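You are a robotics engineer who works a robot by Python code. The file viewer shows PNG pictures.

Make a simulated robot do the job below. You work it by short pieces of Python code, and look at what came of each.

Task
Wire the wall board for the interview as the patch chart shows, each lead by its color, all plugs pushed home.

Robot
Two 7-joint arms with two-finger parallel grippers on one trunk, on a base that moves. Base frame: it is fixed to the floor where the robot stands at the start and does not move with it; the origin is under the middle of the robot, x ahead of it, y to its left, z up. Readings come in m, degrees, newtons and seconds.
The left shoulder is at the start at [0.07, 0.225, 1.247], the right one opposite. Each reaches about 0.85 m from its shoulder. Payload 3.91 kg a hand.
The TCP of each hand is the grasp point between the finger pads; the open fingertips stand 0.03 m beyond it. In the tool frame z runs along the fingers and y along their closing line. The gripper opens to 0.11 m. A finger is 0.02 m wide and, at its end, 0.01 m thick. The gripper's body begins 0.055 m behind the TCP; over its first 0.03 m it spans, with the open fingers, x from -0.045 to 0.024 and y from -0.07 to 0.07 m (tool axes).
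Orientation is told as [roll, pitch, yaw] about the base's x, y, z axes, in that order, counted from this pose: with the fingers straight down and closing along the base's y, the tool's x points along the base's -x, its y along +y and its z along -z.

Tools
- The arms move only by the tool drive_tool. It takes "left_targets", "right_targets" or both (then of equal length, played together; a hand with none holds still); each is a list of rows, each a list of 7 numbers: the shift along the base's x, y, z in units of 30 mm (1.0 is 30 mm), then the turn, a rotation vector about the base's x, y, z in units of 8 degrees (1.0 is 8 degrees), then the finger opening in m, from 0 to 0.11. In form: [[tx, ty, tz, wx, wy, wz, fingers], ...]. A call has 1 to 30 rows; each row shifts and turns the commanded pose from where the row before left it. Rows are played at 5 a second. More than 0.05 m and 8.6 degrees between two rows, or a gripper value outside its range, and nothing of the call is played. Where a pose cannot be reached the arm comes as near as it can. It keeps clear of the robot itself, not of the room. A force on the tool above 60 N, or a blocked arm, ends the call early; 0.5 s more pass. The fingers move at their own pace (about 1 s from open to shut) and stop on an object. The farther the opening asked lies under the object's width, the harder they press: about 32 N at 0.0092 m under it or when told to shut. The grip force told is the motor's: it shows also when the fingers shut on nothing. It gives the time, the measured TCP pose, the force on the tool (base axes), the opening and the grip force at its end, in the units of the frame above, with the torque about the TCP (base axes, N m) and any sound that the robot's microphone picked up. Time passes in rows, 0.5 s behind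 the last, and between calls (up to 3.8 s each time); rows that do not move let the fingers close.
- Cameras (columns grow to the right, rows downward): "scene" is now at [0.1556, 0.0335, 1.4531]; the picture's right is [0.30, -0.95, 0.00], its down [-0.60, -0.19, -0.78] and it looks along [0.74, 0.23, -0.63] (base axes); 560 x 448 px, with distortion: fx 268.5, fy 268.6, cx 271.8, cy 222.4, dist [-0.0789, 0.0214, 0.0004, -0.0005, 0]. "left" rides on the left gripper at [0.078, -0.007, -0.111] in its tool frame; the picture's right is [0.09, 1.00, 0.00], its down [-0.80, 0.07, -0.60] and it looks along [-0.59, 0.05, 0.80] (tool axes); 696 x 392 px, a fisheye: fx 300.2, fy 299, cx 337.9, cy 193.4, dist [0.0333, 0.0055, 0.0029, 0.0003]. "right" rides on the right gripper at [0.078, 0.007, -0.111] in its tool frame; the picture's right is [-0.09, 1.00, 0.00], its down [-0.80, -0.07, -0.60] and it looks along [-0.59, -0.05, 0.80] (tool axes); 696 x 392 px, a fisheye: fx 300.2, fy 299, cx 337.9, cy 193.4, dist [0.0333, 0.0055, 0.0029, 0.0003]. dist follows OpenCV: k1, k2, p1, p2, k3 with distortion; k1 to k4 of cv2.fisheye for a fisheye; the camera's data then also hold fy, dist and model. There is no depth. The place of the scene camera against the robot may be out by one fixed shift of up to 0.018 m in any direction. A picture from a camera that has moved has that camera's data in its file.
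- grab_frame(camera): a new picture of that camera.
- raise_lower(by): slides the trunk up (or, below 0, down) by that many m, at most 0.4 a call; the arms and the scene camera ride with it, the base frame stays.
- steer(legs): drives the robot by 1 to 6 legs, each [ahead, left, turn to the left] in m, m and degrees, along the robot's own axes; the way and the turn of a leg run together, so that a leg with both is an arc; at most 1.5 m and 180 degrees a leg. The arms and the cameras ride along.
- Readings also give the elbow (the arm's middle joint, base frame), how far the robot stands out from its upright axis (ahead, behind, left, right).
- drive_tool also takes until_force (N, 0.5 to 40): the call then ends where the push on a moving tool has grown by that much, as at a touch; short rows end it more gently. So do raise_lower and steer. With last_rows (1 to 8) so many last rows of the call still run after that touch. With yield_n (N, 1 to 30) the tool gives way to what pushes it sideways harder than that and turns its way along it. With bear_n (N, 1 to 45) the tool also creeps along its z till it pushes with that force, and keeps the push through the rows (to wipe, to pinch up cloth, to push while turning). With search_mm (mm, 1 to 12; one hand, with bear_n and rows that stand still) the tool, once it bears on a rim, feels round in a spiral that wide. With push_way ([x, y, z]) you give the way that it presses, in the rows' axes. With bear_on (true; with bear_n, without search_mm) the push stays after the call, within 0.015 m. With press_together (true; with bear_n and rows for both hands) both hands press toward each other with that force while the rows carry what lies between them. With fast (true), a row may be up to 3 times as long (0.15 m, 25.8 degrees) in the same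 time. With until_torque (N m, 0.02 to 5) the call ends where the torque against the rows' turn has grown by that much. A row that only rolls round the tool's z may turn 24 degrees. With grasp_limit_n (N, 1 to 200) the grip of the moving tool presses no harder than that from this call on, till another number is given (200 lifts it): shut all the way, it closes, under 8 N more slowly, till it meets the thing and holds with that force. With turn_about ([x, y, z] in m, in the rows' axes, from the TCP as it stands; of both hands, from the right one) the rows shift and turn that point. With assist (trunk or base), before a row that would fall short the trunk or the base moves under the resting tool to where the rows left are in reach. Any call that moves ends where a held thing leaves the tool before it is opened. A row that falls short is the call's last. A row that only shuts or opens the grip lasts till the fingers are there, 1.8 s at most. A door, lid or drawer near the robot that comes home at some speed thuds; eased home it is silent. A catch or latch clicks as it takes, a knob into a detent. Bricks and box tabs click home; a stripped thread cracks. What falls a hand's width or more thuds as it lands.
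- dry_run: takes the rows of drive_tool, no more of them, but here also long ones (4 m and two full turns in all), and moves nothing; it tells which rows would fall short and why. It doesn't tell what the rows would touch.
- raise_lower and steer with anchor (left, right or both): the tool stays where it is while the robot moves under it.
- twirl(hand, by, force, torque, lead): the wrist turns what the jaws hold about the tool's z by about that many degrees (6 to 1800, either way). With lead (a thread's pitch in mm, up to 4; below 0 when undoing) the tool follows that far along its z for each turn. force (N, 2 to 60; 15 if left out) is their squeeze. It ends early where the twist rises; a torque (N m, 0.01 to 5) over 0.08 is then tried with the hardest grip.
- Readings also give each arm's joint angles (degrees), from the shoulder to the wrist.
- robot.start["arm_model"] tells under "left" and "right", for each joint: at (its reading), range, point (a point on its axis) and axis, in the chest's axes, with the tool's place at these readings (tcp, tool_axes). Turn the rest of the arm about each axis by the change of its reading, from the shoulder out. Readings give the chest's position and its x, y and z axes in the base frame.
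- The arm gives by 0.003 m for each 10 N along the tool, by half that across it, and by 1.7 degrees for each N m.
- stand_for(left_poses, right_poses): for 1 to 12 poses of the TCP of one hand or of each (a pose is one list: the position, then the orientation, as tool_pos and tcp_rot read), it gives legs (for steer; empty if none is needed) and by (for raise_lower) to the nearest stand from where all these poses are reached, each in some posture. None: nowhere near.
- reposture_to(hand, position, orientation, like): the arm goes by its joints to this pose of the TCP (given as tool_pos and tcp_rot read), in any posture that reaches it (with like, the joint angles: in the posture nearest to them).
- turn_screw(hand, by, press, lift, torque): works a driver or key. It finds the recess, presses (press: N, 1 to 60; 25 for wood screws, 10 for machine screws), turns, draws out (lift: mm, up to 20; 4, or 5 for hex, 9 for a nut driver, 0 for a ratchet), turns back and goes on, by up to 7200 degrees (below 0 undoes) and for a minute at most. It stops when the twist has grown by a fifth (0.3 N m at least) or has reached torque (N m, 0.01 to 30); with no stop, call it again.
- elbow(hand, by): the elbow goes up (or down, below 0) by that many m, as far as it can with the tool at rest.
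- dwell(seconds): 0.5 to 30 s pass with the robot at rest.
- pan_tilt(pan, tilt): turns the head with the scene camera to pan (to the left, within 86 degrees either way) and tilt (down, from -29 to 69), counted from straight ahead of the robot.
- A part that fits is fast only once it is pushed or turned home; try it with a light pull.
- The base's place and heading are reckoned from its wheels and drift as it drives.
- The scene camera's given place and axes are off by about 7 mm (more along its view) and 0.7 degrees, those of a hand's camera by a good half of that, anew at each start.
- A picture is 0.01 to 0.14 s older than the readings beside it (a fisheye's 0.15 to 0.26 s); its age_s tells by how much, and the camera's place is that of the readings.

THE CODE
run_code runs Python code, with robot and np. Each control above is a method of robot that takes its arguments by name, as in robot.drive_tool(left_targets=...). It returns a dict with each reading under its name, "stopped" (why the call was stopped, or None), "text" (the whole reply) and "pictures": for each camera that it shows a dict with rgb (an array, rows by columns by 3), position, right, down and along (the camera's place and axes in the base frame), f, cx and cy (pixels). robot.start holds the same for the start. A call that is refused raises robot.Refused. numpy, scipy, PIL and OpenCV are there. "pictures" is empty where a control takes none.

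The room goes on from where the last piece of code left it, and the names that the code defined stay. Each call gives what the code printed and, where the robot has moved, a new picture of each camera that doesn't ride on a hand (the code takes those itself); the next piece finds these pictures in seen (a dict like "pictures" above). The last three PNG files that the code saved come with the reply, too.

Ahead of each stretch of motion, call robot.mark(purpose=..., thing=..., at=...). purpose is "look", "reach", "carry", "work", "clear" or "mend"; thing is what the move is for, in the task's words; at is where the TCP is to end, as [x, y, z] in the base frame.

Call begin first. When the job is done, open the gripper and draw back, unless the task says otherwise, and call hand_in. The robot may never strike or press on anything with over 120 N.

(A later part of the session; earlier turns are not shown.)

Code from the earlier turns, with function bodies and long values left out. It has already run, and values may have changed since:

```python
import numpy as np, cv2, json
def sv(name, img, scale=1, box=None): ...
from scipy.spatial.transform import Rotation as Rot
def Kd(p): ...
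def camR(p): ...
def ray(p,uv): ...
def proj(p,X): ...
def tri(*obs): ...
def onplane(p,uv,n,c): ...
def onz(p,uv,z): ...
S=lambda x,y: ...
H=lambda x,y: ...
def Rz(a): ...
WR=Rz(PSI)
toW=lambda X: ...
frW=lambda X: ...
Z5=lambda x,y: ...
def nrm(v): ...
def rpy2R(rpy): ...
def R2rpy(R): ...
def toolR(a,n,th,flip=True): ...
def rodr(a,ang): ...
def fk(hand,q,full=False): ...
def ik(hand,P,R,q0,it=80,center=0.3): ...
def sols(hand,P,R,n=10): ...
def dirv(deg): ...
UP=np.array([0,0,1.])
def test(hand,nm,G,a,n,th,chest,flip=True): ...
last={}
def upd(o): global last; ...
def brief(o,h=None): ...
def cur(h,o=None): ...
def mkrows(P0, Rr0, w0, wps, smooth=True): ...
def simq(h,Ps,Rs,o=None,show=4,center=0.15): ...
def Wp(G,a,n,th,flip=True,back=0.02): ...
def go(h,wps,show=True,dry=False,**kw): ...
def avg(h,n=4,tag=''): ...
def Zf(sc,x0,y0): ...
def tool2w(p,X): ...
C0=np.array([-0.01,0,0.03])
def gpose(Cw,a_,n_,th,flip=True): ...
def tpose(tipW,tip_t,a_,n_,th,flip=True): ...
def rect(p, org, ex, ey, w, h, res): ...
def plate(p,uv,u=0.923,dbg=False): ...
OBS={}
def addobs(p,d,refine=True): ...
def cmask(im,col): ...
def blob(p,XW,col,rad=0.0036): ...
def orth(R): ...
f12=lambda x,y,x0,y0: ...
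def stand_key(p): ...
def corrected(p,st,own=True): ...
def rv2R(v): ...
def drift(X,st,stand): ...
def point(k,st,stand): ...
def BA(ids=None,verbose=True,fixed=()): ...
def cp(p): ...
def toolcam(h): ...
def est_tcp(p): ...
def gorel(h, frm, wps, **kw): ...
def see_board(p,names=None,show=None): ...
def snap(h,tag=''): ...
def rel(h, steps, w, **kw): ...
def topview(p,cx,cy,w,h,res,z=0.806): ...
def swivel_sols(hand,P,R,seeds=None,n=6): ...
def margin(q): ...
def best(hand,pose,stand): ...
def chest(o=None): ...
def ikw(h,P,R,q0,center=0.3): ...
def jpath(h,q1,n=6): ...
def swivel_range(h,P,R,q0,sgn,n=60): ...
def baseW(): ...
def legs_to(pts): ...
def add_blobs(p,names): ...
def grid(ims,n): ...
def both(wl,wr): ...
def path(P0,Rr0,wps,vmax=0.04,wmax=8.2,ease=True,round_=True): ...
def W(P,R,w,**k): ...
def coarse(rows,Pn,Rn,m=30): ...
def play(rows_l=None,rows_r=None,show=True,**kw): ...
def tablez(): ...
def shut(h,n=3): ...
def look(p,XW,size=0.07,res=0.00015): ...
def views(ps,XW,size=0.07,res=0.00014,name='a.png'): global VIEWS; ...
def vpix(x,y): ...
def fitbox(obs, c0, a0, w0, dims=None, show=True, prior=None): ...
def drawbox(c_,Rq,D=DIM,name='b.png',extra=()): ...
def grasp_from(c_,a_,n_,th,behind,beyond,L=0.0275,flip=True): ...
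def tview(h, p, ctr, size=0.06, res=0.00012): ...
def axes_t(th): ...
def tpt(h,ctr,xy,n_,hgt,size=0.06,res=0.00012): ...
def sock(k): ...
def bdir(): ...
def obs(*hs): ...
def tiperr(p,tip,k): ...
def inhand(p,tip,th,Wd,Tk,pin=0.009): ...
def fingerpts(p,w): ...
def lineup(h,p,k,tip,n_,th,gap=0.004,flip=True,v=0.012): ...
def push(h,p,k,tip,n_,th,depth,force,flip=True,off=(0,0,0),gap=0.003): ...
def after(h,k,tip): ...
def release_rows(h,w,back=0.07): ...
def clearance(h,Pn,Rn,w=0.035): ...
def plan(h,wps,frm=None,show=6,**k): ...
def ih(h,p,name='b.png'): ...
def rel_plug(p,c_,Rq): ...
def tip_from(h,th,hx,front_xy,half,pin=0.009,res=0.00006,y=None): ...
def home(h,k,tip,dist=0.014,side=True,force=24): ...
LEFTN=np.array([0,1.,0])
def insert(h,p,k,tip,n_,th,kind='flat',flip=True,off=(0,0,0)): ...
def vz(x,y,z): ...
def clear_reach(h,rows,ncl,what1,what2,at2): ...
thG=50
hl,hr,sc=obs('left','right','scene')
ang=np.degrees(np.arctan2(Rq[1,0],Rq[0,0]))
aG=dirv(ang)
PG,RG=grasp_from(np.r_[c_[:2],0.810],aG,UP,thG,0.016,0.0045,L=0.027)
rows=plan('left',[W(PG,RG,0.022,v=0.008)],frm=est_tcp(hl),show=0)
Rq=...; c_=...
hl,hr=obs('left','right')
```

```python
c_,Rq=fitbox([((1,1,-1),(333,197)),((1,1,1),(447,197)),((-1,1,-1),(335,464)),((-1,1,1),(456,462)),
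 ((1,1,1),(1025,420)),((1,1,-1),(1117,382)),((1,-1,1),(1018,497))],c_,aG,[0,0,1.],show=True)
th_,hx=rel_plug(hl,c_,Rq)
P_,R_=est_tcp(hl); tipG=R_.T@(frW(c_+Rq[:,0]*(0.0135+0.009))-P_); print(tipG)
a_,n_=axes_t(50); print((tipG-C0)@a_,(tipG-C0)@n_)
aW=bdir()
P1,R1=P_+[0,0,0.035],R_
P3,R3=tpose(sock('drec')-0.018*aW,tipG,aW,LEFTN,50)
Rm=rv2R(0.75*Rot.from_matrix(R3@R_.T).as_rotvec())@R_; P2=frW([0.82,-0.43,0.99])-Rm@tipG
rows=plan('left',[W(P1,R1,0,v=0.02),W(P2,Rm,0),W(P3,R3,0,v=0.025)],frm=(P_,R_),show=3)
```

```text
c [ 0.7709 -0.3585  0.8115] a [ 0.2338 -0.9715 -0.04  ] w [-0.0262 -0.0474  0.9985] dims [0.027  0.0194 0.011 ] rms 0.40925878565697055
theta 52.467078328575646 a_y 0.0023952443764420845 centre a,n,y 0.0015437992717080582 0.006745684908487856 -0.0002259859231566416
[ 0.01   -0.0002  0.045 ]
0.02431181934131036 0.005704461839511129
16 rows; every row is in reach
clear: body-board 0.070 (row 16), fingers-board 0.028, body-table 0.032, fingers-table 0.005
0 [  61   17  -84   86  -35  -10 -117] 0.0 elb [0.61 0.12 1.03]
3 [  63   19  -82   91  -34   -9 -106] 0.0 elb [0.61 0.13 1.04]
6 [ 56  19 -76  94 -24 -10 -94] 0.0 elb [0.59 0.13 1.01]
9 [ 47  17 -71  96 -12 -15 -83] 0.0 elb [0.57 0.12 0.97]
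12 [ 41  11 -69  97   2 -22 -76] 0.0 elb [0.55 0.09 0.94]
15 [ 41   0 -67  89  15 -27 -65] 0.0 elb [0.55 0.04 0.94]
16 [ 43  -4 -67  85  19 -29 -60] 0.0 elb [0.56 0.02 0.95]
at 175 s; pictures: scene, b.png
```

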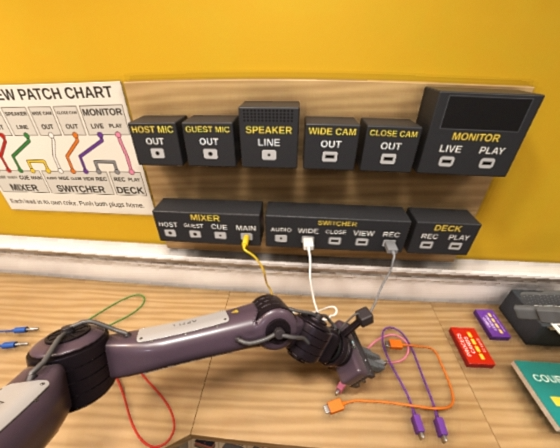

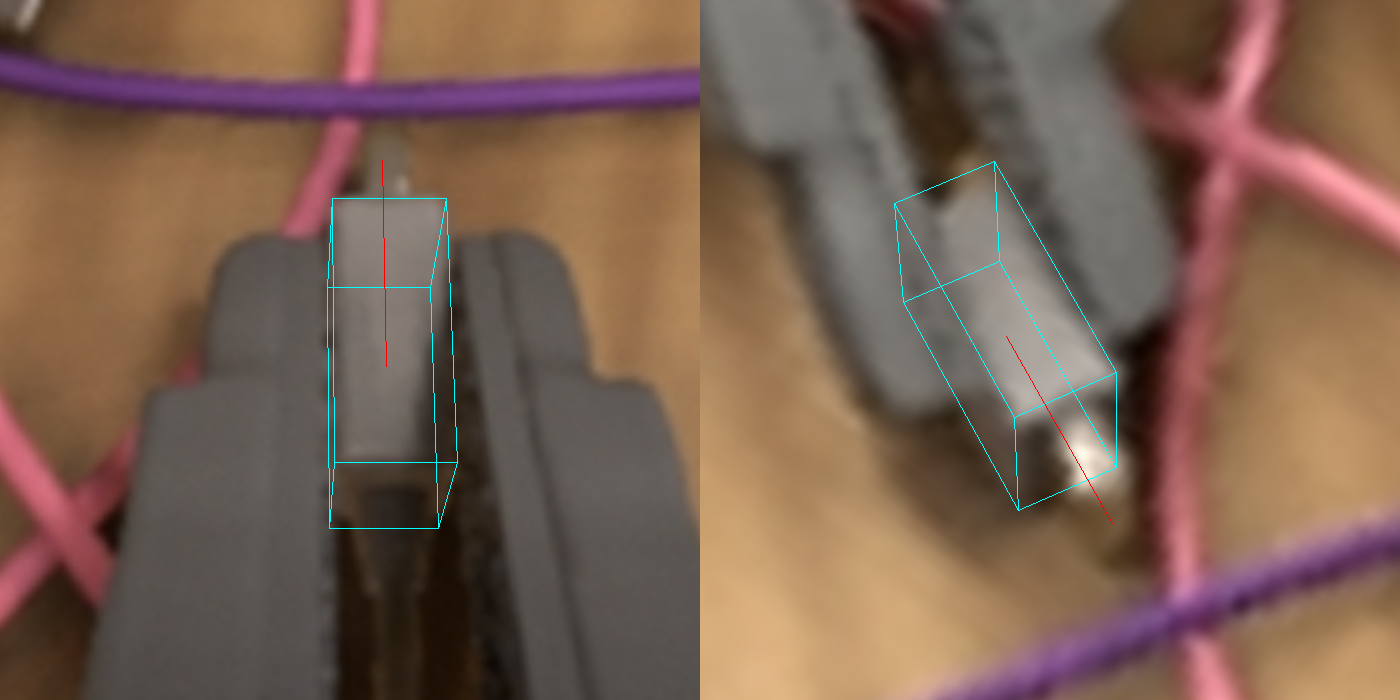

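```python
robot.mark(purpose='carry',thing='gray plug to DECK REC',at=list(map(float,P3)))
o=play(rows_l=rows)
hl,hr,sc=obs('left','right','scene'); print(tiperr(hl,tipG,'drec'))
sv('a.png',sc['rgb'],5,(220,190,500,448)); sv('b.png',hl['rgb'],2); sv('c.png',hr['rgb'],2)
```

```text
t=178.8 stopped=None
 left W=[ 0.8508 -0.4214  1.034 ] rpy=[90.0, -0.1, -116.4] F=[ 0.2  0.4 -1.4] M=[ 0.02 -0.03 -0.01] w=0.0110 g=31.7 q=[32, -10, -56, 85, 14, -26, -74]
 left joints allow a turn about the tool's z of: [220.0, 0.0]
[['live', 'mplay'], [], ['host', 'guest', 'cue', 'audio', 'close', 'view', 'dplay', 'hostmic', 'guestmic', 'speaker', 'widecam', 'closecam', 'live', 'mplay']]
[-0.0165 -0.0003 -0.0014]
at 179 s; pictures: scene, a.png, b.png, c.png
```

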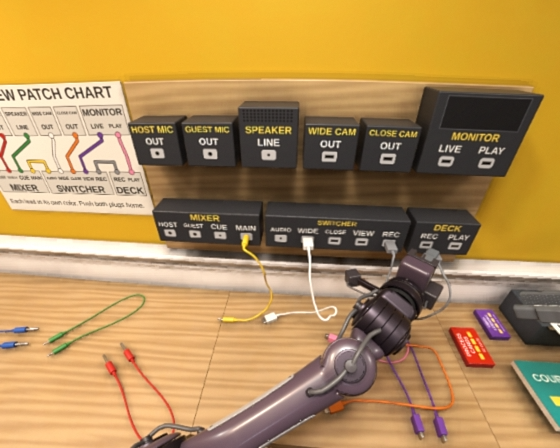

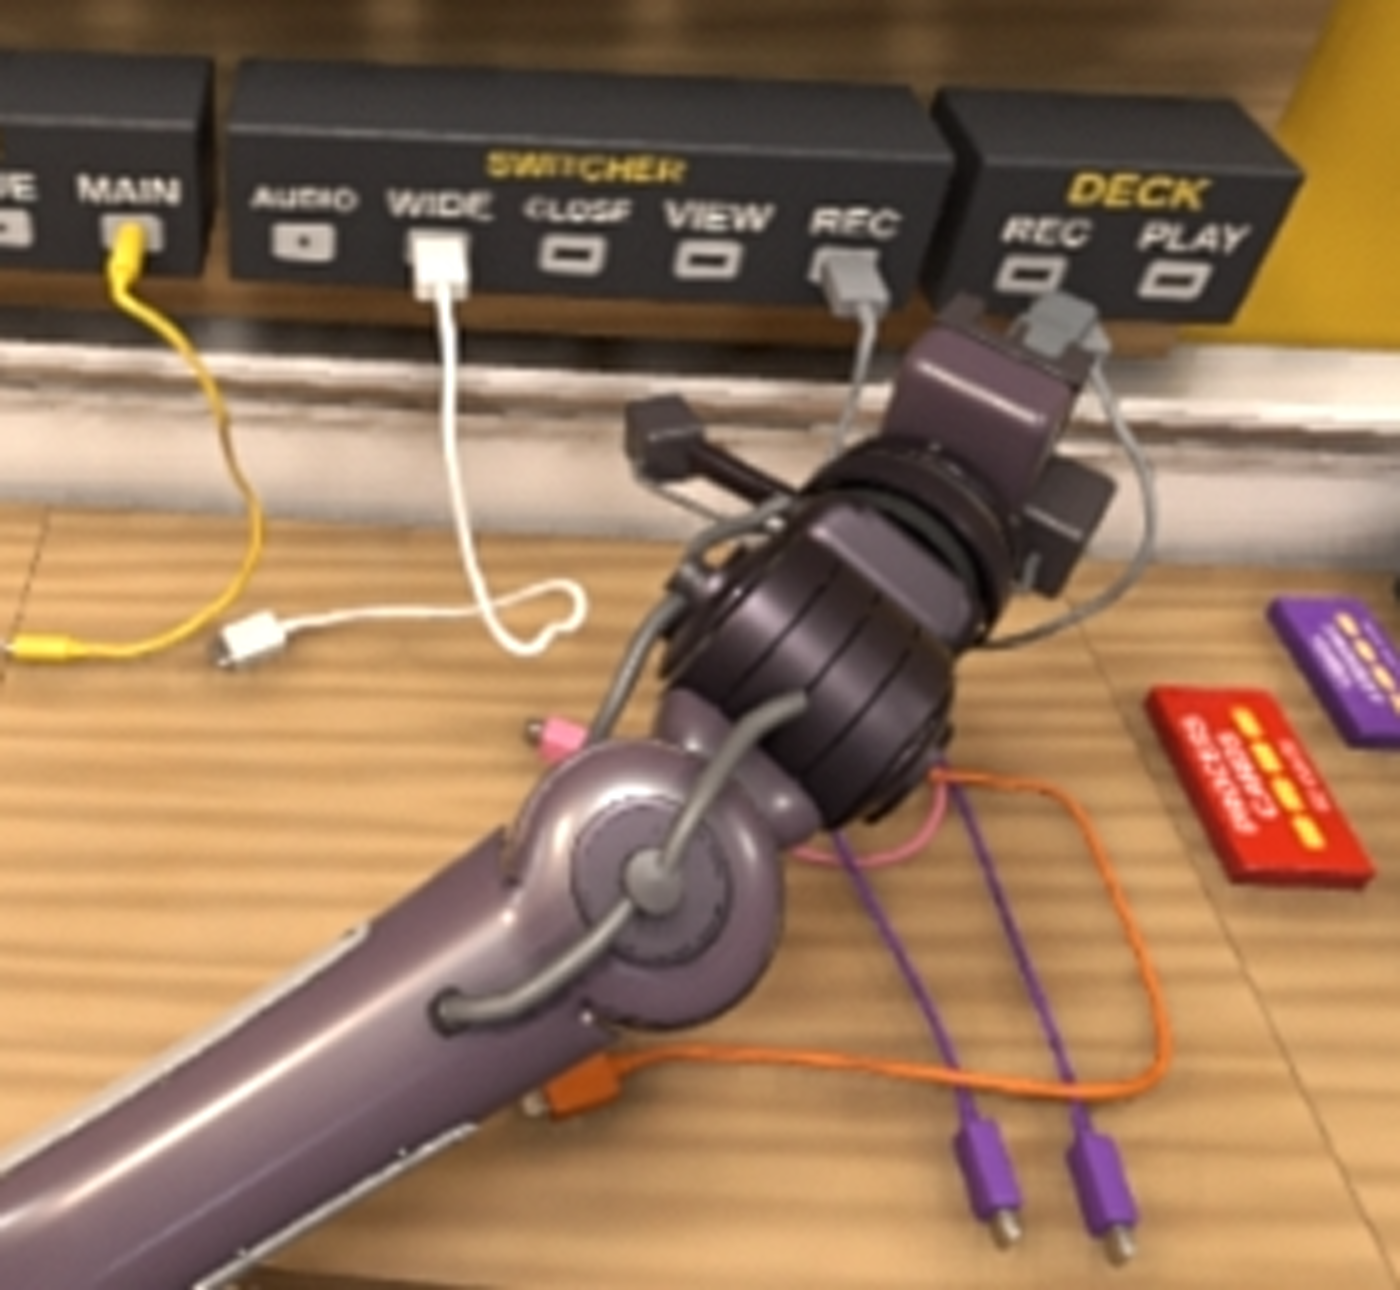

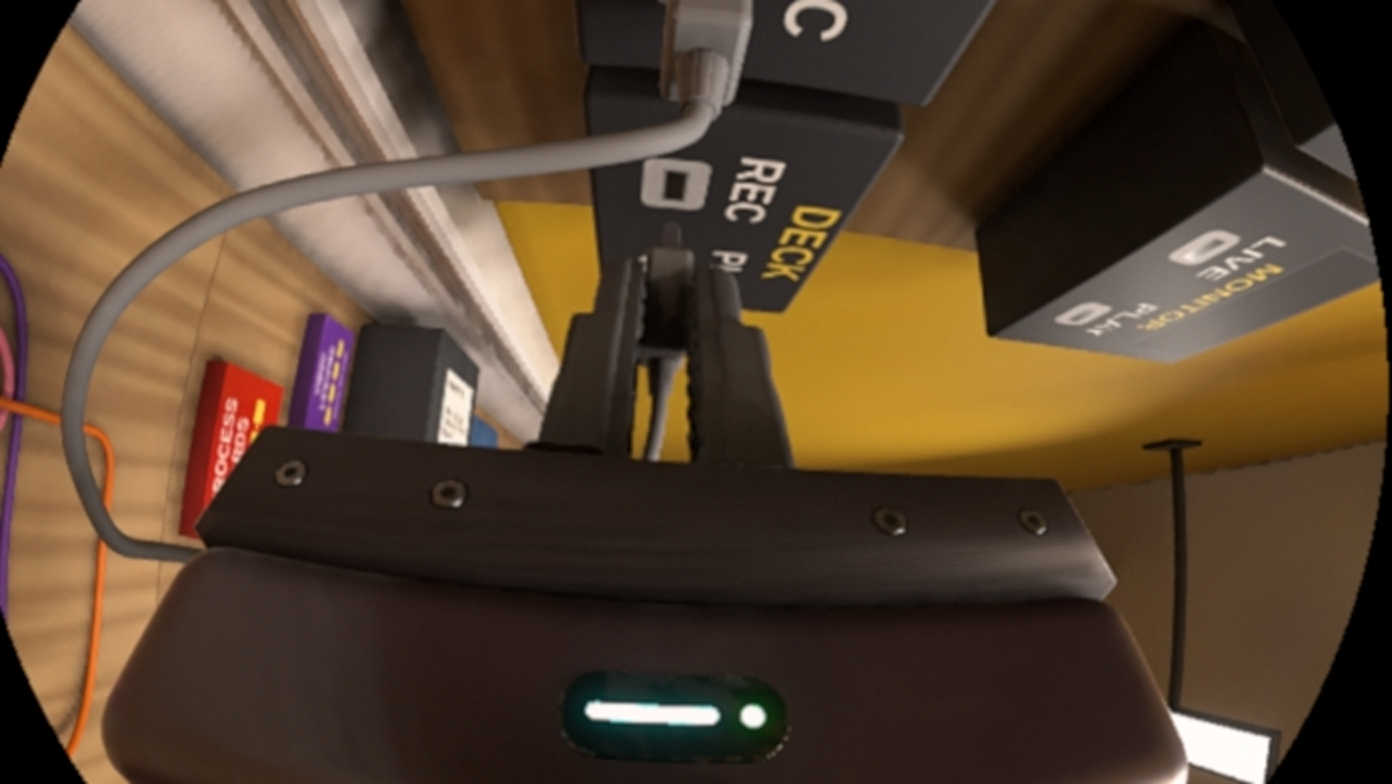

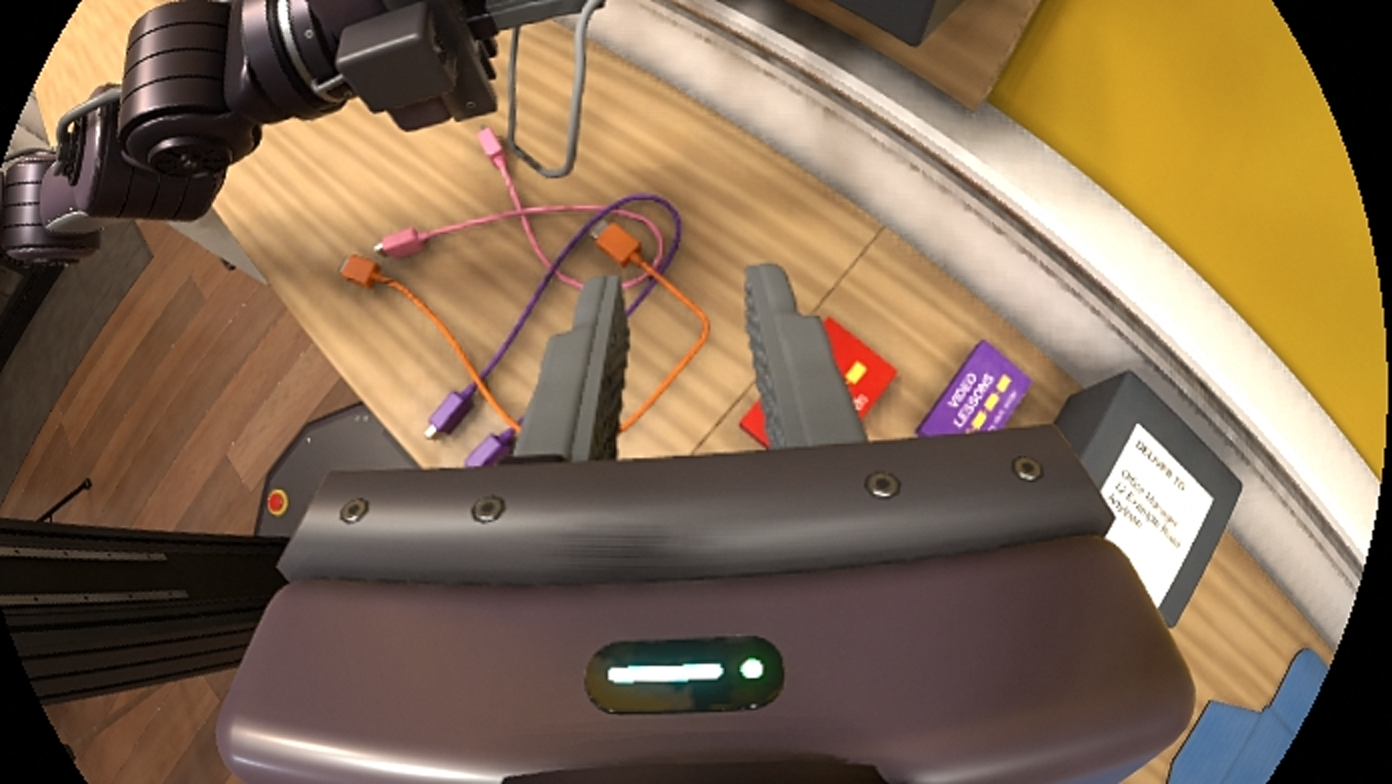

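```python
def chk(p,tip,k,name='a.png',box=(270,50,420,200),sc_=8):
    q=cp(p); P_,R_=est_tcp(p); x0,y0,x1,y1=box
    im=cv2.resize(p['rgb'][y0:y1,x0:x1],None,fx=sc_,fy=sc_,interpolation=cv2.INTER_CUBIC); im=np.clip(im*1.3,0,255).astype(np.uint8)
    f=lambda X:tuple(np.round((proj(q,X)-[x0,y0]+.5)*sc_-.5).astype(int).tolist())
    S_=sock(k); e=np.cross([0,0,1.],bdir())
    cs=[S_+e*a*0.013+np.array([0,0,b*0.0095]) for a,b in((1,1),(1,-1),(-1,-1),(-1,1))]
    for i in range(4): cv2.line(im,f(frW(cs[i])),f(frW(cs[(i+1)%4])),(0,255,0),1)
    cv2.circle(im,f(frW(S_)),4,(0,255,0),1); cv2.circle(im,f(P_+R_@tip),4,(255,0,0),1); sv(name,im)
chk(hl,tipG,'drec')
```

```text
at 179 s; pictures: a.png
```

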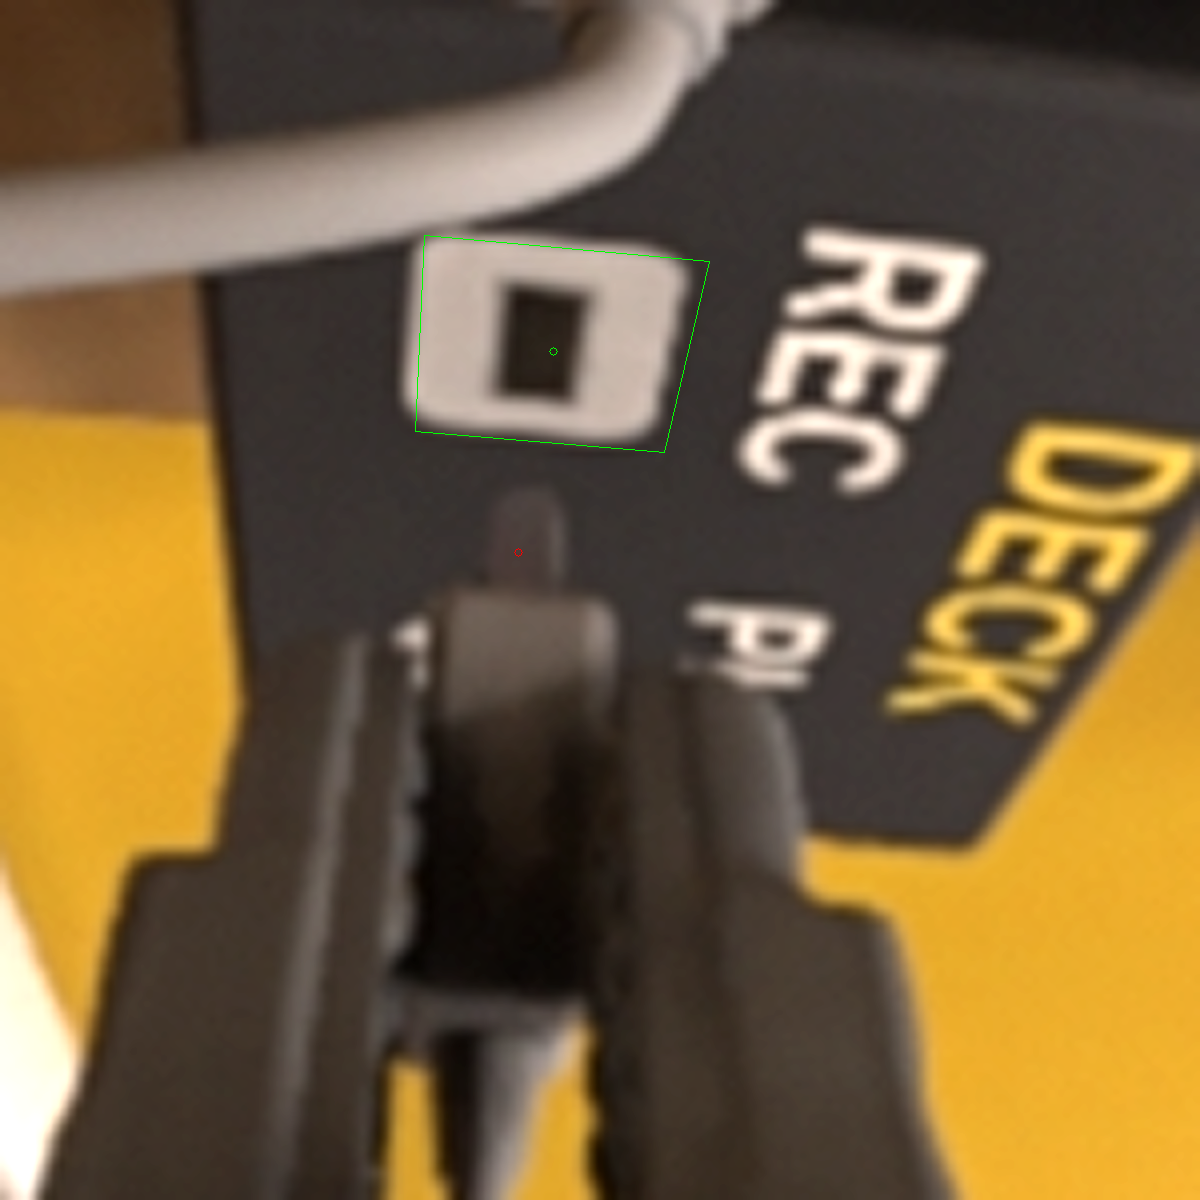

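```python
OBS[hl['id']]['drec']=np.array(Zf(8,270,50)(541,343)); BA(verbose=False); print(tiperr(hl,tipG,'drec'))
p2=insert('left',hl,'drec',tipG,LEFTN,50)
```

```text
[-0.0166 -0.0006 -0.0007]
t=180.7 stopped=stopped in row 5 (left hand): the force on the tool changed by as much as was asked; the commanded pose now lies on the row's line, as far along as the tool got
 left W=[ 0.8654 -0.4213  1.0352] rpy=[89.5, 0.1, -116.2] F=[-1.9  0.8 -0.3] M=[ 0.02  0.03 -0.02] w=0.0109 g=31.9 q=[34, -10, -55, 83, 13, -26, -73]
 left joints allow a turn about the tool's z of: [220.0, 0.0] | stopped in row 5 (left hand): the force on the tool changed by as much as was asked; the commanded pose now lies on the row's line, as far along as the tool got
['live']
tip err [-0.0016  0.0008 -0.0002]
NOT ENTERED
at 181 s; pictures: scene, a.png
```

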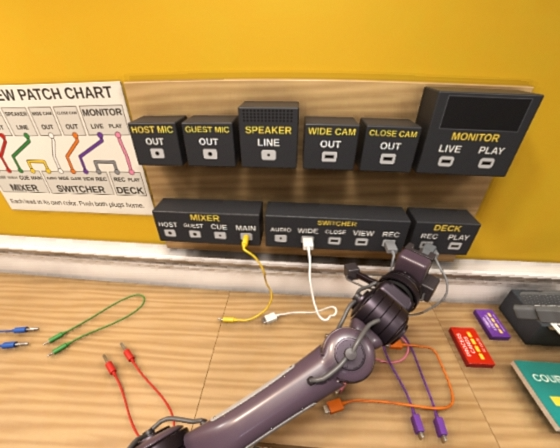

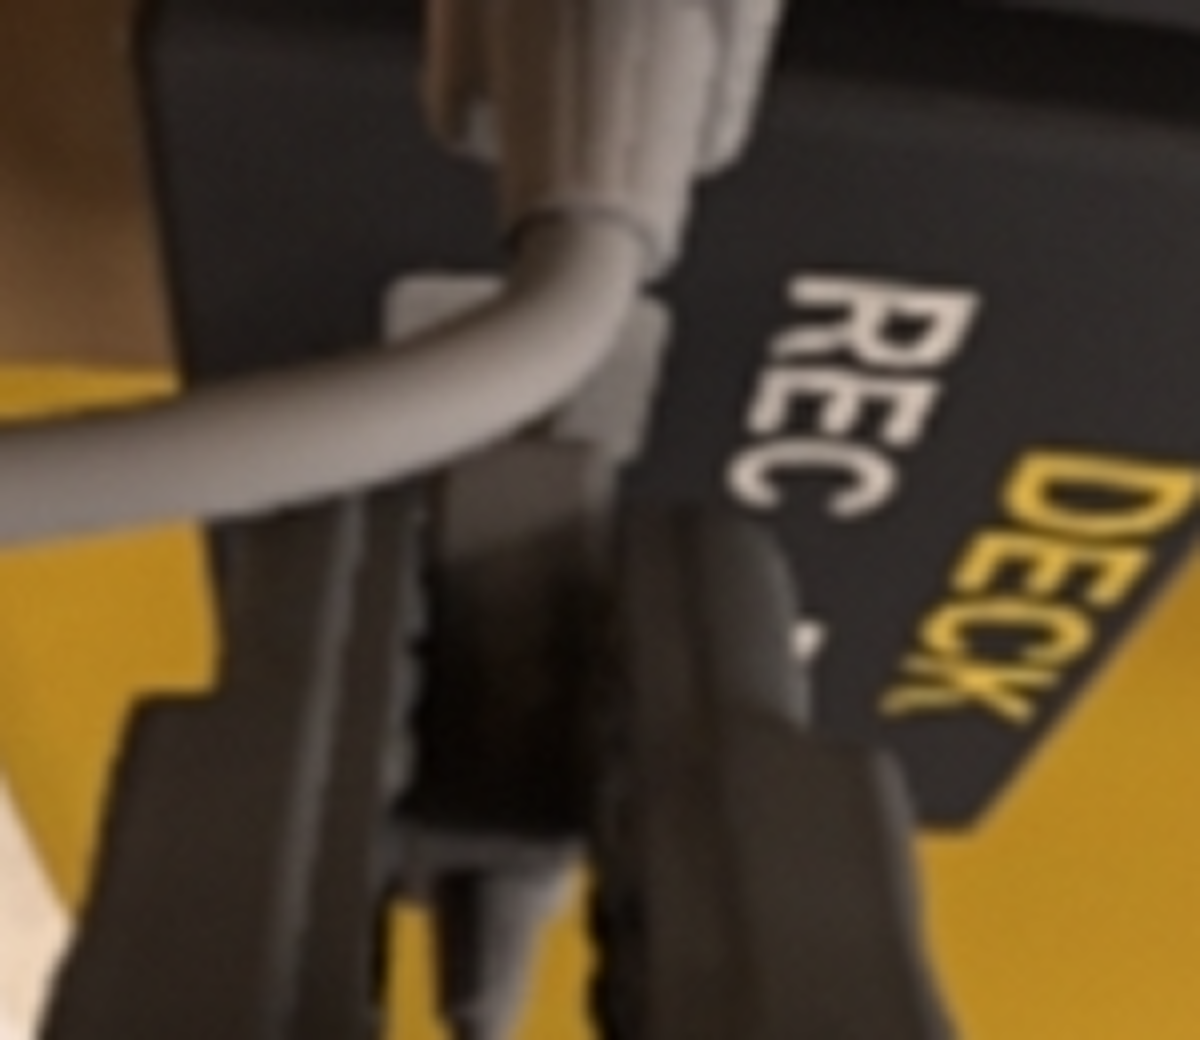

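```python
def tool_on(h,uv,th,hgt):
    t=toolcam(h); a_,n_=axes_t(th); X=onplane(t,uv,n_,n_@C0+hgt); return (X-C0)@a_,X[1]
z=Zf(8,270,50); z2=Zf(8,270,70)
for hx in (0.0047,0.0057,0.0067):
    print(hx,'pin',tool_on('left',z(528,487),50,hx+0.006),'front',tool_on('left',z(528,594),50,hx+0.0097),'rear',tool_on('left',z(500,990),50,hx+0.0097),'front now',tool_on('left',z2(520,440),50,hx+0.0097))
q=cp(hl); aW=bdir(); S_=sock('drec')
for nm,xy in dict(slot_near=(546,287),slot_far=(536,400),slot_lo=(497,340),slot_hi=(585,345),pl_near=(555,240),pl_far=(535,430)).items():
    print(nm,toW(onplane(q,z(*xy),frW(aW),S_@aW))-S_)
q=cp(p2)
for nm,xy in dict(pl_near_lo=(385,272),pl_near_hi=(672,296),pl_near=(480,276)).items(): print(nm,toW(onplane(q,z2(*xy),frW(aW),S_@aW))-S_)
print(toW(est_tcp(p2)[0]),toW(cur('left')[0]),toW(est_tcp(hl)[0]),S_,sock('srec'),sock('dplay'))
sv('b.png',np.clip((p2['rgb']/255.)**0.6*255,0,255).astype(np.uint8),14,(300,85,375,145))
```

```text
0.0047 pin (np.float64(0.02660193421852649), np.float64(0.00010530851461394621)) front (np.float64(0.016612418753252405), np.float64(0.0004795923897859995)) rear (np.float64(-0.010143571565615394), np.float64(0.00041991828864762406)) front now (np.float64(0.016133315802781246), np.float64(-2.3409928315626036e-06))
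0.0057 pin (np.float64(0.02603244009854512), np.float64(7.572189123971566e-05)) front (np.float64(0.01610018079609806), np.float64(0.0004464918665148679)) rear (np.float64(-0.010461459093733865), np.float64(0.0003872512267068459)) front now (np.float64(0.015624557958411615), np.float64(-3.194084359675522e-05))
0.0067 pin (np.float64(0.025462945978563765), np.float64(4.61352678654851e-05)) front (np.float64(0.015587942838943694), np.float64(0.00041339134324373545)) rear (np.float64(-0.010779346621852337), np.float64(0.00035458416476606865)) front now (np.float64(0.015115800114041964), np.float64(-6.15406943619487e-05))
slot_near [-0.0001  0.0074 -0.0003]
slot_far [ 0.0001 -0.0076  0.    ]
slot_lo [-0.      0.0001 -0.0033]
slot_hi [-0.      0.0005  0.0029]
pl_near [-0.0001  0.0132 -0.0001]
pl_far [ 0.0001 -0.012   0.0002]
pl_near_lo [-0.0001  0.0127 -0.0094]
pl_near_hi [-0.0001  0.0129  0.009 ]
pl_near [-0.0001  0.0132 -0.0034]
[ 0.8655 -0.4208  1.0352] [ 0.8654 -0.4213  1.0352] [ 0.8505 -0.422   1.0343] [ 0.9081 -0.4426  1.0348] [ 0.9075 -0.3644  1.0348] [ 0.9085 -0.5027  1.0348]
at 181 s; pictures: b.png
```

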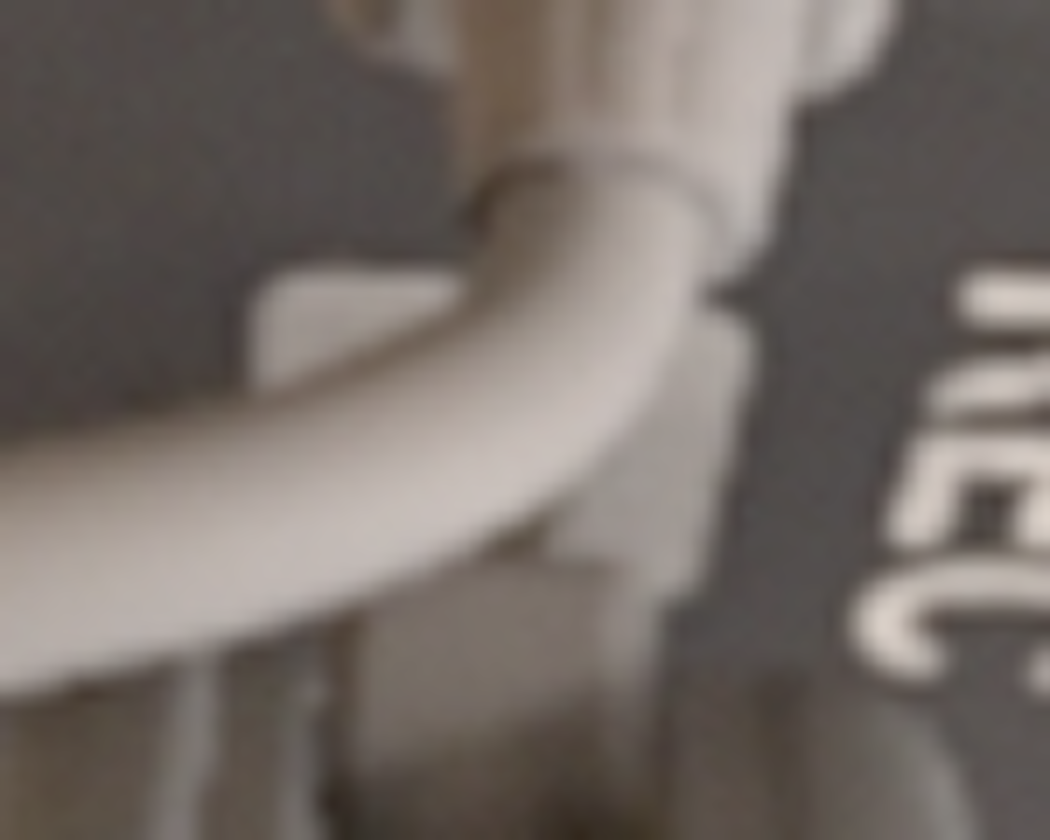

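```python
a_,n_=axes_t(50); tipG=C0+a_*0.0258+n_*0.0043
print(tiperr(p2,tipG,'drec'))
o=rel('left',[([-0.001,0.0012,0],1),(aW*0.010,5)],0.0,until_force=6)
p2=after('left','drec',tipG)
```

```text
[-0.0001 -0.0006 -0.    ]
t=182.2 stopped=stopped in row 5 (left hand): the force on the tool changed by as much as was asked; the commanded pose now lies on the row's line, as far along as the tool got
 left W=[ 0.8672 -0.421   1.036 ] rpy=[89.5, 0.0, -116.7] F=[-0.  -2.4 -0.5] M=[ 0.02  0.05 -0.07] w=0.0109 g=31.8 q=[34, -10, -54, 83, 11, -26, -73]
 left joints allow a turn about the tool's z of: [220.0, 0.0] | stopped in row 5 (left hand): the force on the tool changed by as much as was asked; the commanded pose now lies on the row's line, as far along as the tool got
['live']
tip err [ 0.002  -0.0003  0.    ]
at 182 s; pictures: scene, a.png
```

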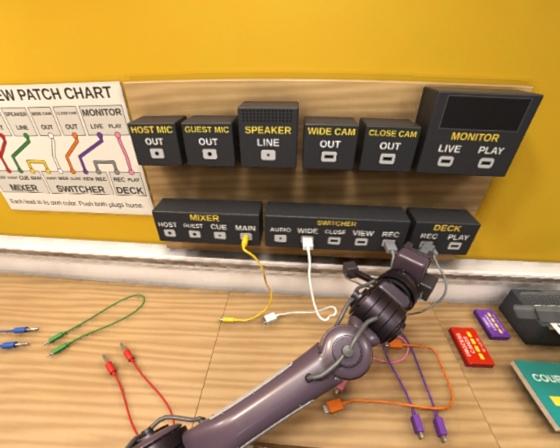

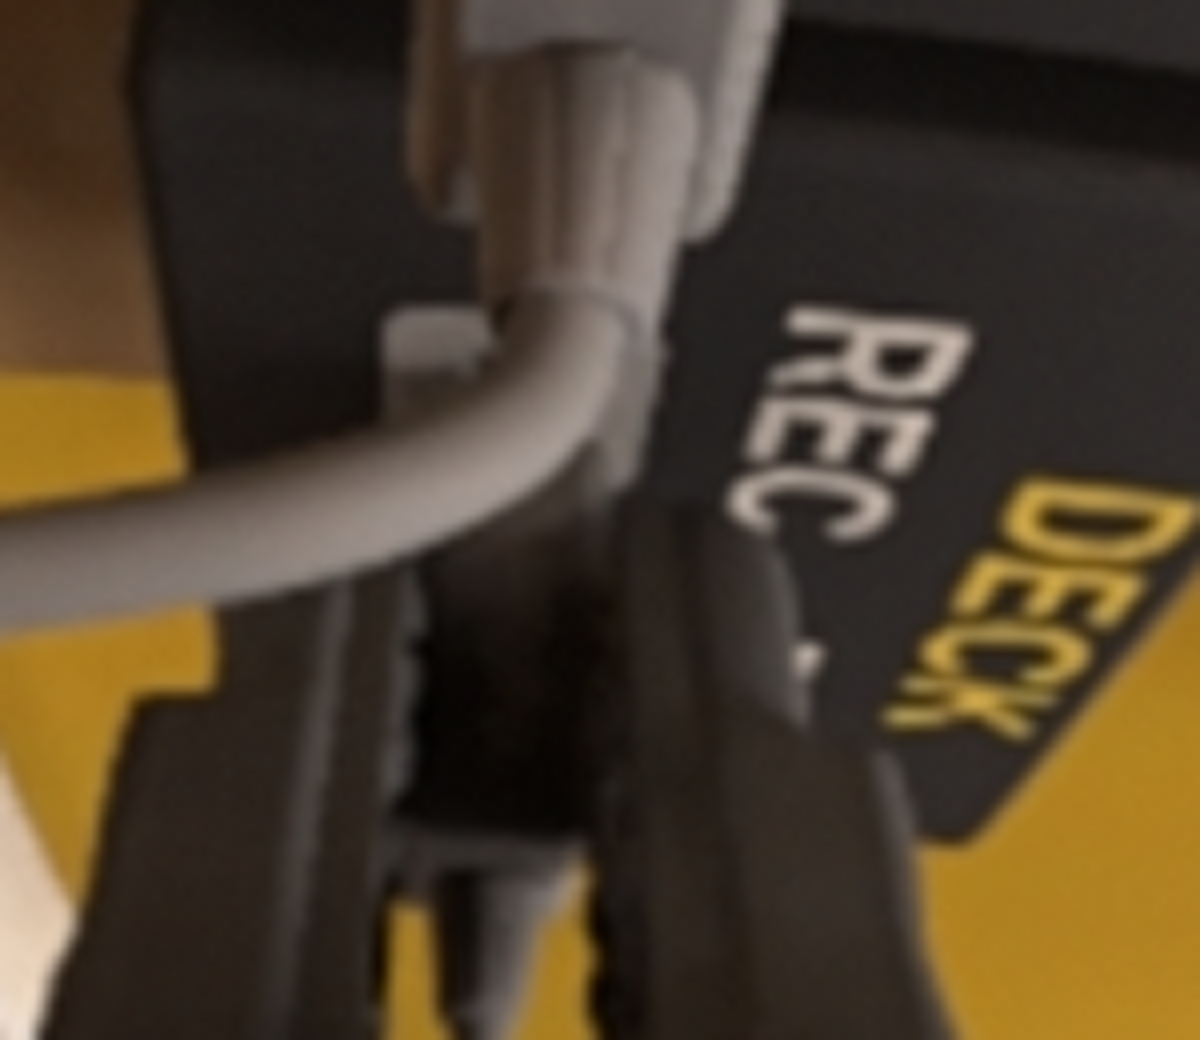

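```python
p2=home('left','drec',tipG,dist=0.0145)
```

```text
t=184.0 stopped=None
 left W=[ 0.8731 -0.4222  1.0354] rpy=[89.8, 0.2, -116.8] F=[-16.9   3.9  -3.1] M=[ 0.06  0.1  -0.1 ] w=0.0109 g=32.3 q=[35, -10, -54, 80, 11, -24, -72]
 left joints allow a turn about the tool's z of: [220.0, 0.0] | heard: snap
t=184.9 stopped=None
 left W=[ 0.8729 -0.4226  1.0353] rpy=[89.9, 0.1, -116.2] F=[ 2.9 -2.5 -1.7] M=[ 0.05  0.02 -0.08] w=0.0109 g=32.0 q=[35, -10, -54, 82, 12, -24, -73]
 left joints allow a turn about the tool's z of: [220.0, 0.0]
['live']
tip err [ 0.0078 -0.0006  0.    ]
at 185 s; pictures: scene, a.png
```

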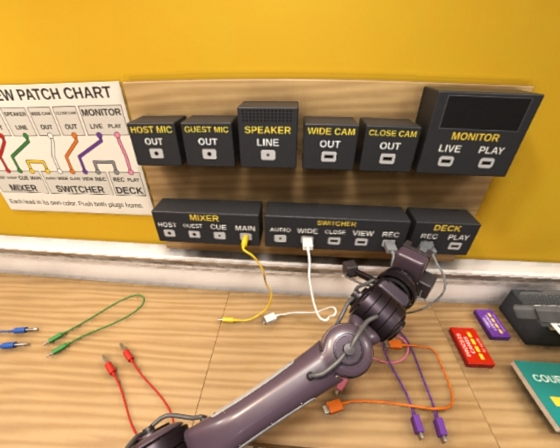

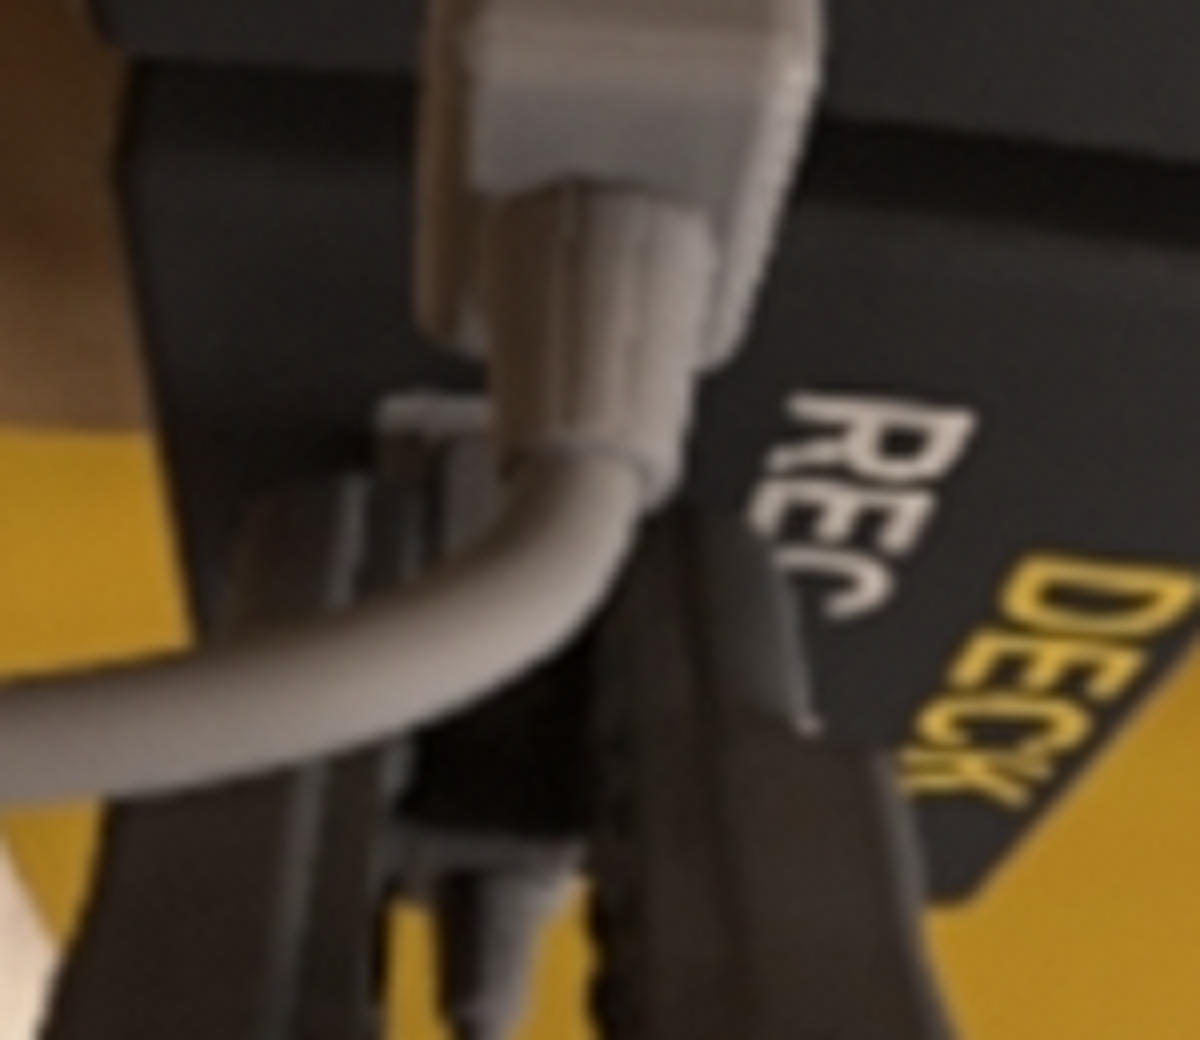

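```python
Pc,Rc=cur('left')
Rv=WR@toolR(dirv(200),UP,0)
Pw=frW([0.62,-0.13,0.98])
wps=[W(Pc,Rc,0.024,n=3),W(Pc+frW([-0.09,0.04,0.005]),Rc,0.024,v=0.025),W(Pw,Rv,0.024)]
rows=plan('left',wps,show=3)
PP,RP=gpose(np.array([0.675,-0.415,0.803]),dirv(171),UP,0)
Ps=path(Pw,Rv,[W(PP+[0,0,.06],RP,0),W(PP,RP,0),W(*gpose(np.array([0.69,-0.38,0.803]),dirv(275),UP,0),0),W(*gpose(np.array([0.69,-0.38,0.803]),dirv(275),UP,52),0)])
q=np.array(last['left_joint angles'],float); Pn,Rn=path(Pc,Rc,wps)[1:]
q=simq('left',list(Pn)+list(Ps[1]),list(Rn)+list(Ps[2]),show=4)
```

```text
27 rows; left hand would fall short: row 17, 18, 19, 20, 21, 22, 23, 24, 25, 26, 27 (row 17: joint 6 at its end (1 is at the shoulder); short by 0.004 m and 2.0 degrees; another posture of the arm reaches the last pose; with assist the robot looks for a place from which the rows are in reach)
clear: body-board 0.046 (row 0), fingers-board 0.004, body-table 0.164, fingers-table 0.150
0 [ 39  -8 -58  81  13 -25 -67] 0.0 elb [ 0.55 -0.01  0.94]
3 [ 45  -4 -66  80  16 -27 -57] 0.0 elb [0.57 0.01 0.96]
6 [ 43   5 -73  97  24 -35 -59] 0.0 elb [0.56 0.06 0.95]
9 [ 37   3 -78 106  48 -45 -70] 0.0 elb [0.54 0.05 0.93]
12 [ 22 -12 -74 107  77 -42 -94] 0.0 elb [ 0.47 -0.03  0.9 ]
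14 [   8  -23  -68  108   84  -32 -104] 0.0209 elb [ 0.4  -0.08  0.9 ]
15 [   2  -23  -66  109   84  -27 -107] 0.081 elb [ 0.37 -0.08  0.9 ]
16 [  -3  -23  -65  110   84  -23 -109] 0.1327 elb [ 0.35 -0.08  0.9 ]
17 [  -8  -23  -64  111   84  -19 -110] 0.1787 elb [ 0.33 -0.08  0.9 ]
18 [ -12  -23  -63  113   84  -16 -111] 0.2204 elb [ 0.31 -0.08  0.9 ]
19 [ -16  -23  -63  114   84  -13 -112] 0.2591 elb [ 0.29 -0.08  0.9 ]
20 [ -20  -23  -62  115   84  -10 -112] 0.2954 elb [ 0.27 -0.08  0.91]
21 [ -23  -23  -62  117   84   -8 -113] 0.3302 elb [ 0.26 -0.08  0.91]
22 [ -26  -23  -62  118   84   -6 -113] 0.3637 elb [ 0.24 -0.08  0.92]
23 [ -29  -23  -62  120   84   -4 -113] 0.3966 elb [ 0.23 -0.08  0.93]
24 [ -31  -23  -62  121   84   -2 -113] 0.429 elb [ 0.22 -0.08  0.93]
25 [ -34  -23  -62  123   84    0 -114] 0.4614 elb [ 0.21 -0.08  0.94]
26 [ -35  -23  -62  124   84    2 -114] 0.494 elb [ 0.21 -0.08  0.94]
27 [ -35  -23  -61  124   84    3 -114] 0.5278 elb [ 0.21 -0.08  0.94]
0 [ 39  -8 -58  81  13 -25 -67] 0.0 elb [ 0.55 -0.01  0.94]
4 [ 45  -1 -68  86  19 -30 -57] 0.0 elb [0.57 0.03 0.96]
8 [ 39   5 -76 105  37 -41 -65] 0.0 elb [0.55 0.06 0.94]
12 [ 22 -12 -74 107  77 -42 -94] 0.0 elb [ 0.47 -0.03  0.9 ]
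14 [   8  -23  -68  108   84  -32 -104] 0.0209 elb [ 0.4  -0.08  0.9 ]
15 [   2  -23  -66  109   84  -27 -107] 0.081 elb [ 0.37 -0.08  0.9 ]
16 [  -3  -23  -65  110   84  -23 -109] 0.1327 elb [ 0.35 -0.08  0.9 ]
17 [  -8  -23  -64  111   84  -19 -110] 0.1787 elb [ 0.33 -0.08  0.9 ]
18 [ -12  -23  -63  113   84  -16 -111] 0.2204 elb [ 0.31 -0.08  0.9 ]
19 [ -16  -23  -63  114   84  -13 -112] 0.2591 elb [ 0.29 -0.08  0.9 ]
20 [ -20  -23  -62  115   84  -10 -112] 0.2954 elb [ 0.27 -0.08  0.91]
21 [ -23  -23  -62  117   84   -8 -113] 0.3302 elb [ 0.26 -0.08  0.91]
22 [ -26  -23  -62  118   84   -6 -113] 0.3637 elb [ 0.24 -0.08  0.92]
23 [ -29  -23  -62  120   84   -4 -113] 0.3966 elb [ 0.23 -0.08  0.93]
24 [ -31  -23  -62  121   84   -2 -113] 0.429 elb [ 0.22 -0.08  0.93]
25 [ -34  -23  -62  123   84    0 -114] 0.4614 elb [ 0.21 -0.08  0.94]
26 [ -35  -23  -62  124   84    2 -114] 0.494 elb [ 0.21 -0.08  0.94]
27 [ -35  -23  -61  124   84    3 -114] 0.5278 elb [ 0.21 -0.08  0.94]
28 [ -34  -23  -60  123   84    3 -114] 0.5286 elb [ 0.21 -0.08  0.94]
29 [ -28  -23  -54  116   84   -1 -114] 0.5619 elb [ 0.24 -0.08  0.92]
30 [  -4  -23  -39  101   84   -2 -115] 0.6778 elb [ 0.35 -0.08  0.89]
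31 [  31  -23  -18   86   84    9 -120] 0.911 elb [ 0.51 -0.07  0.94]
32 [  32  -23  -18   86   84   29 -112] 1.0142 elb [ 0.52 -0.07  0.94]
33 [  26  -23  -20   81   84   12 -114] 0.9397 elb [ 0.49 -0.07  0.93]
34 [  41  -23  -11   78   84   15 -121] 1.0522 elb [ 0.55 -0.07  0.97]
35 [  36  -23  -12   78   84   26 -116] 1.1067 elb [ 0.53 -0.07  0.96]
36 [  34  -23  -12   73   84   14 -117] 1.0653 elb [ 0.52 -0.07  0.95]
37 [  34  -23  -10   71   84    3 -115] 1.0098 elb [ 0.52 -0.07  0.95]
38 [  35  -23   -9   69   84   -2 -110] 0.9863 elb [ 0.53 -0.07  0.95]
39 [  36  -23   -9   69   84   -2 -102] 0.9875 elb [ 0.53 -0.07  0.96]
40 [ 36 -23  -9  70  84  -1 -94] 0.9928 elb [ 0.53 -0.07  0.96]
41 [ 36 -23  -8  70  84   0 -86] 0.9971 elb [ 0.53 -0.07  0.96]
42 [ 37 -23  -8  70  84   1 -78] 0.9999 elb [ 0.53 -0.07  0.96]
43 [ 37 -23  -8  71  84   2 -70] 1.0021 elb [ 0.53 -0.07  0.96]
44 [ 37 -23  -8  71  84   2 -62] 1.0041 elb [ 0.53 -0.07  0.96]
45 [ 37 -23  -8  71  84   3 -55] 1.0059 elb [ 0.53 -0.07  0.96]
46 [ 37 -23  -8  71  84   3 -47] 1.0077 elb [ 0.54 -0.07  0.96]
47 [ 37 -23  -7  71  84   4 -39] 1.0094 elb [ 0.54 -0.07  0.96]
48 [ 37 -23  -7  72  84   4 -31] 1.011 elb [ 0.54 -0.07  0.96]
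49 [ 38 -23  -7  72  84   5 -23] 1.0125 elb [ 0.54 -0.07  0.96]
50 [ 38 -23  -7  72  84   5 -15] 1.0139 elb [ 0.54 -0.07  0.96]
51 [ 40 -23  -7  74  84   2 -15] 1.0307 elb [ 0.54 -0.07  0.97]
52 [ 42 -23  -7  78  84   3 -20] 1.0995 elb [ 0.55 -0.07  0.98]
53 [ 42 -23  -9  83  84  10 -20] 1.1846 elb [ 0.55 -0.07  0.98]
54 [ 42 -23 -11  84  84   7 -22] 1.2106 elb [ 0.55 -0.07  0.97]
55 [ 45 -23 -12  88  84  13 -24] 1.3095 elb [ 0.56 -0.07  0.99]
56 [ 35 -23 -19  89  84   3 -20] 1.2311 elb [ 0.53 -0.07  0.95]
57 [ 66 -23   0  92  84  15 -43] 1.4927 elb [ 0.61 -0.07  1.07]
at 185 s; pictures: scene
```

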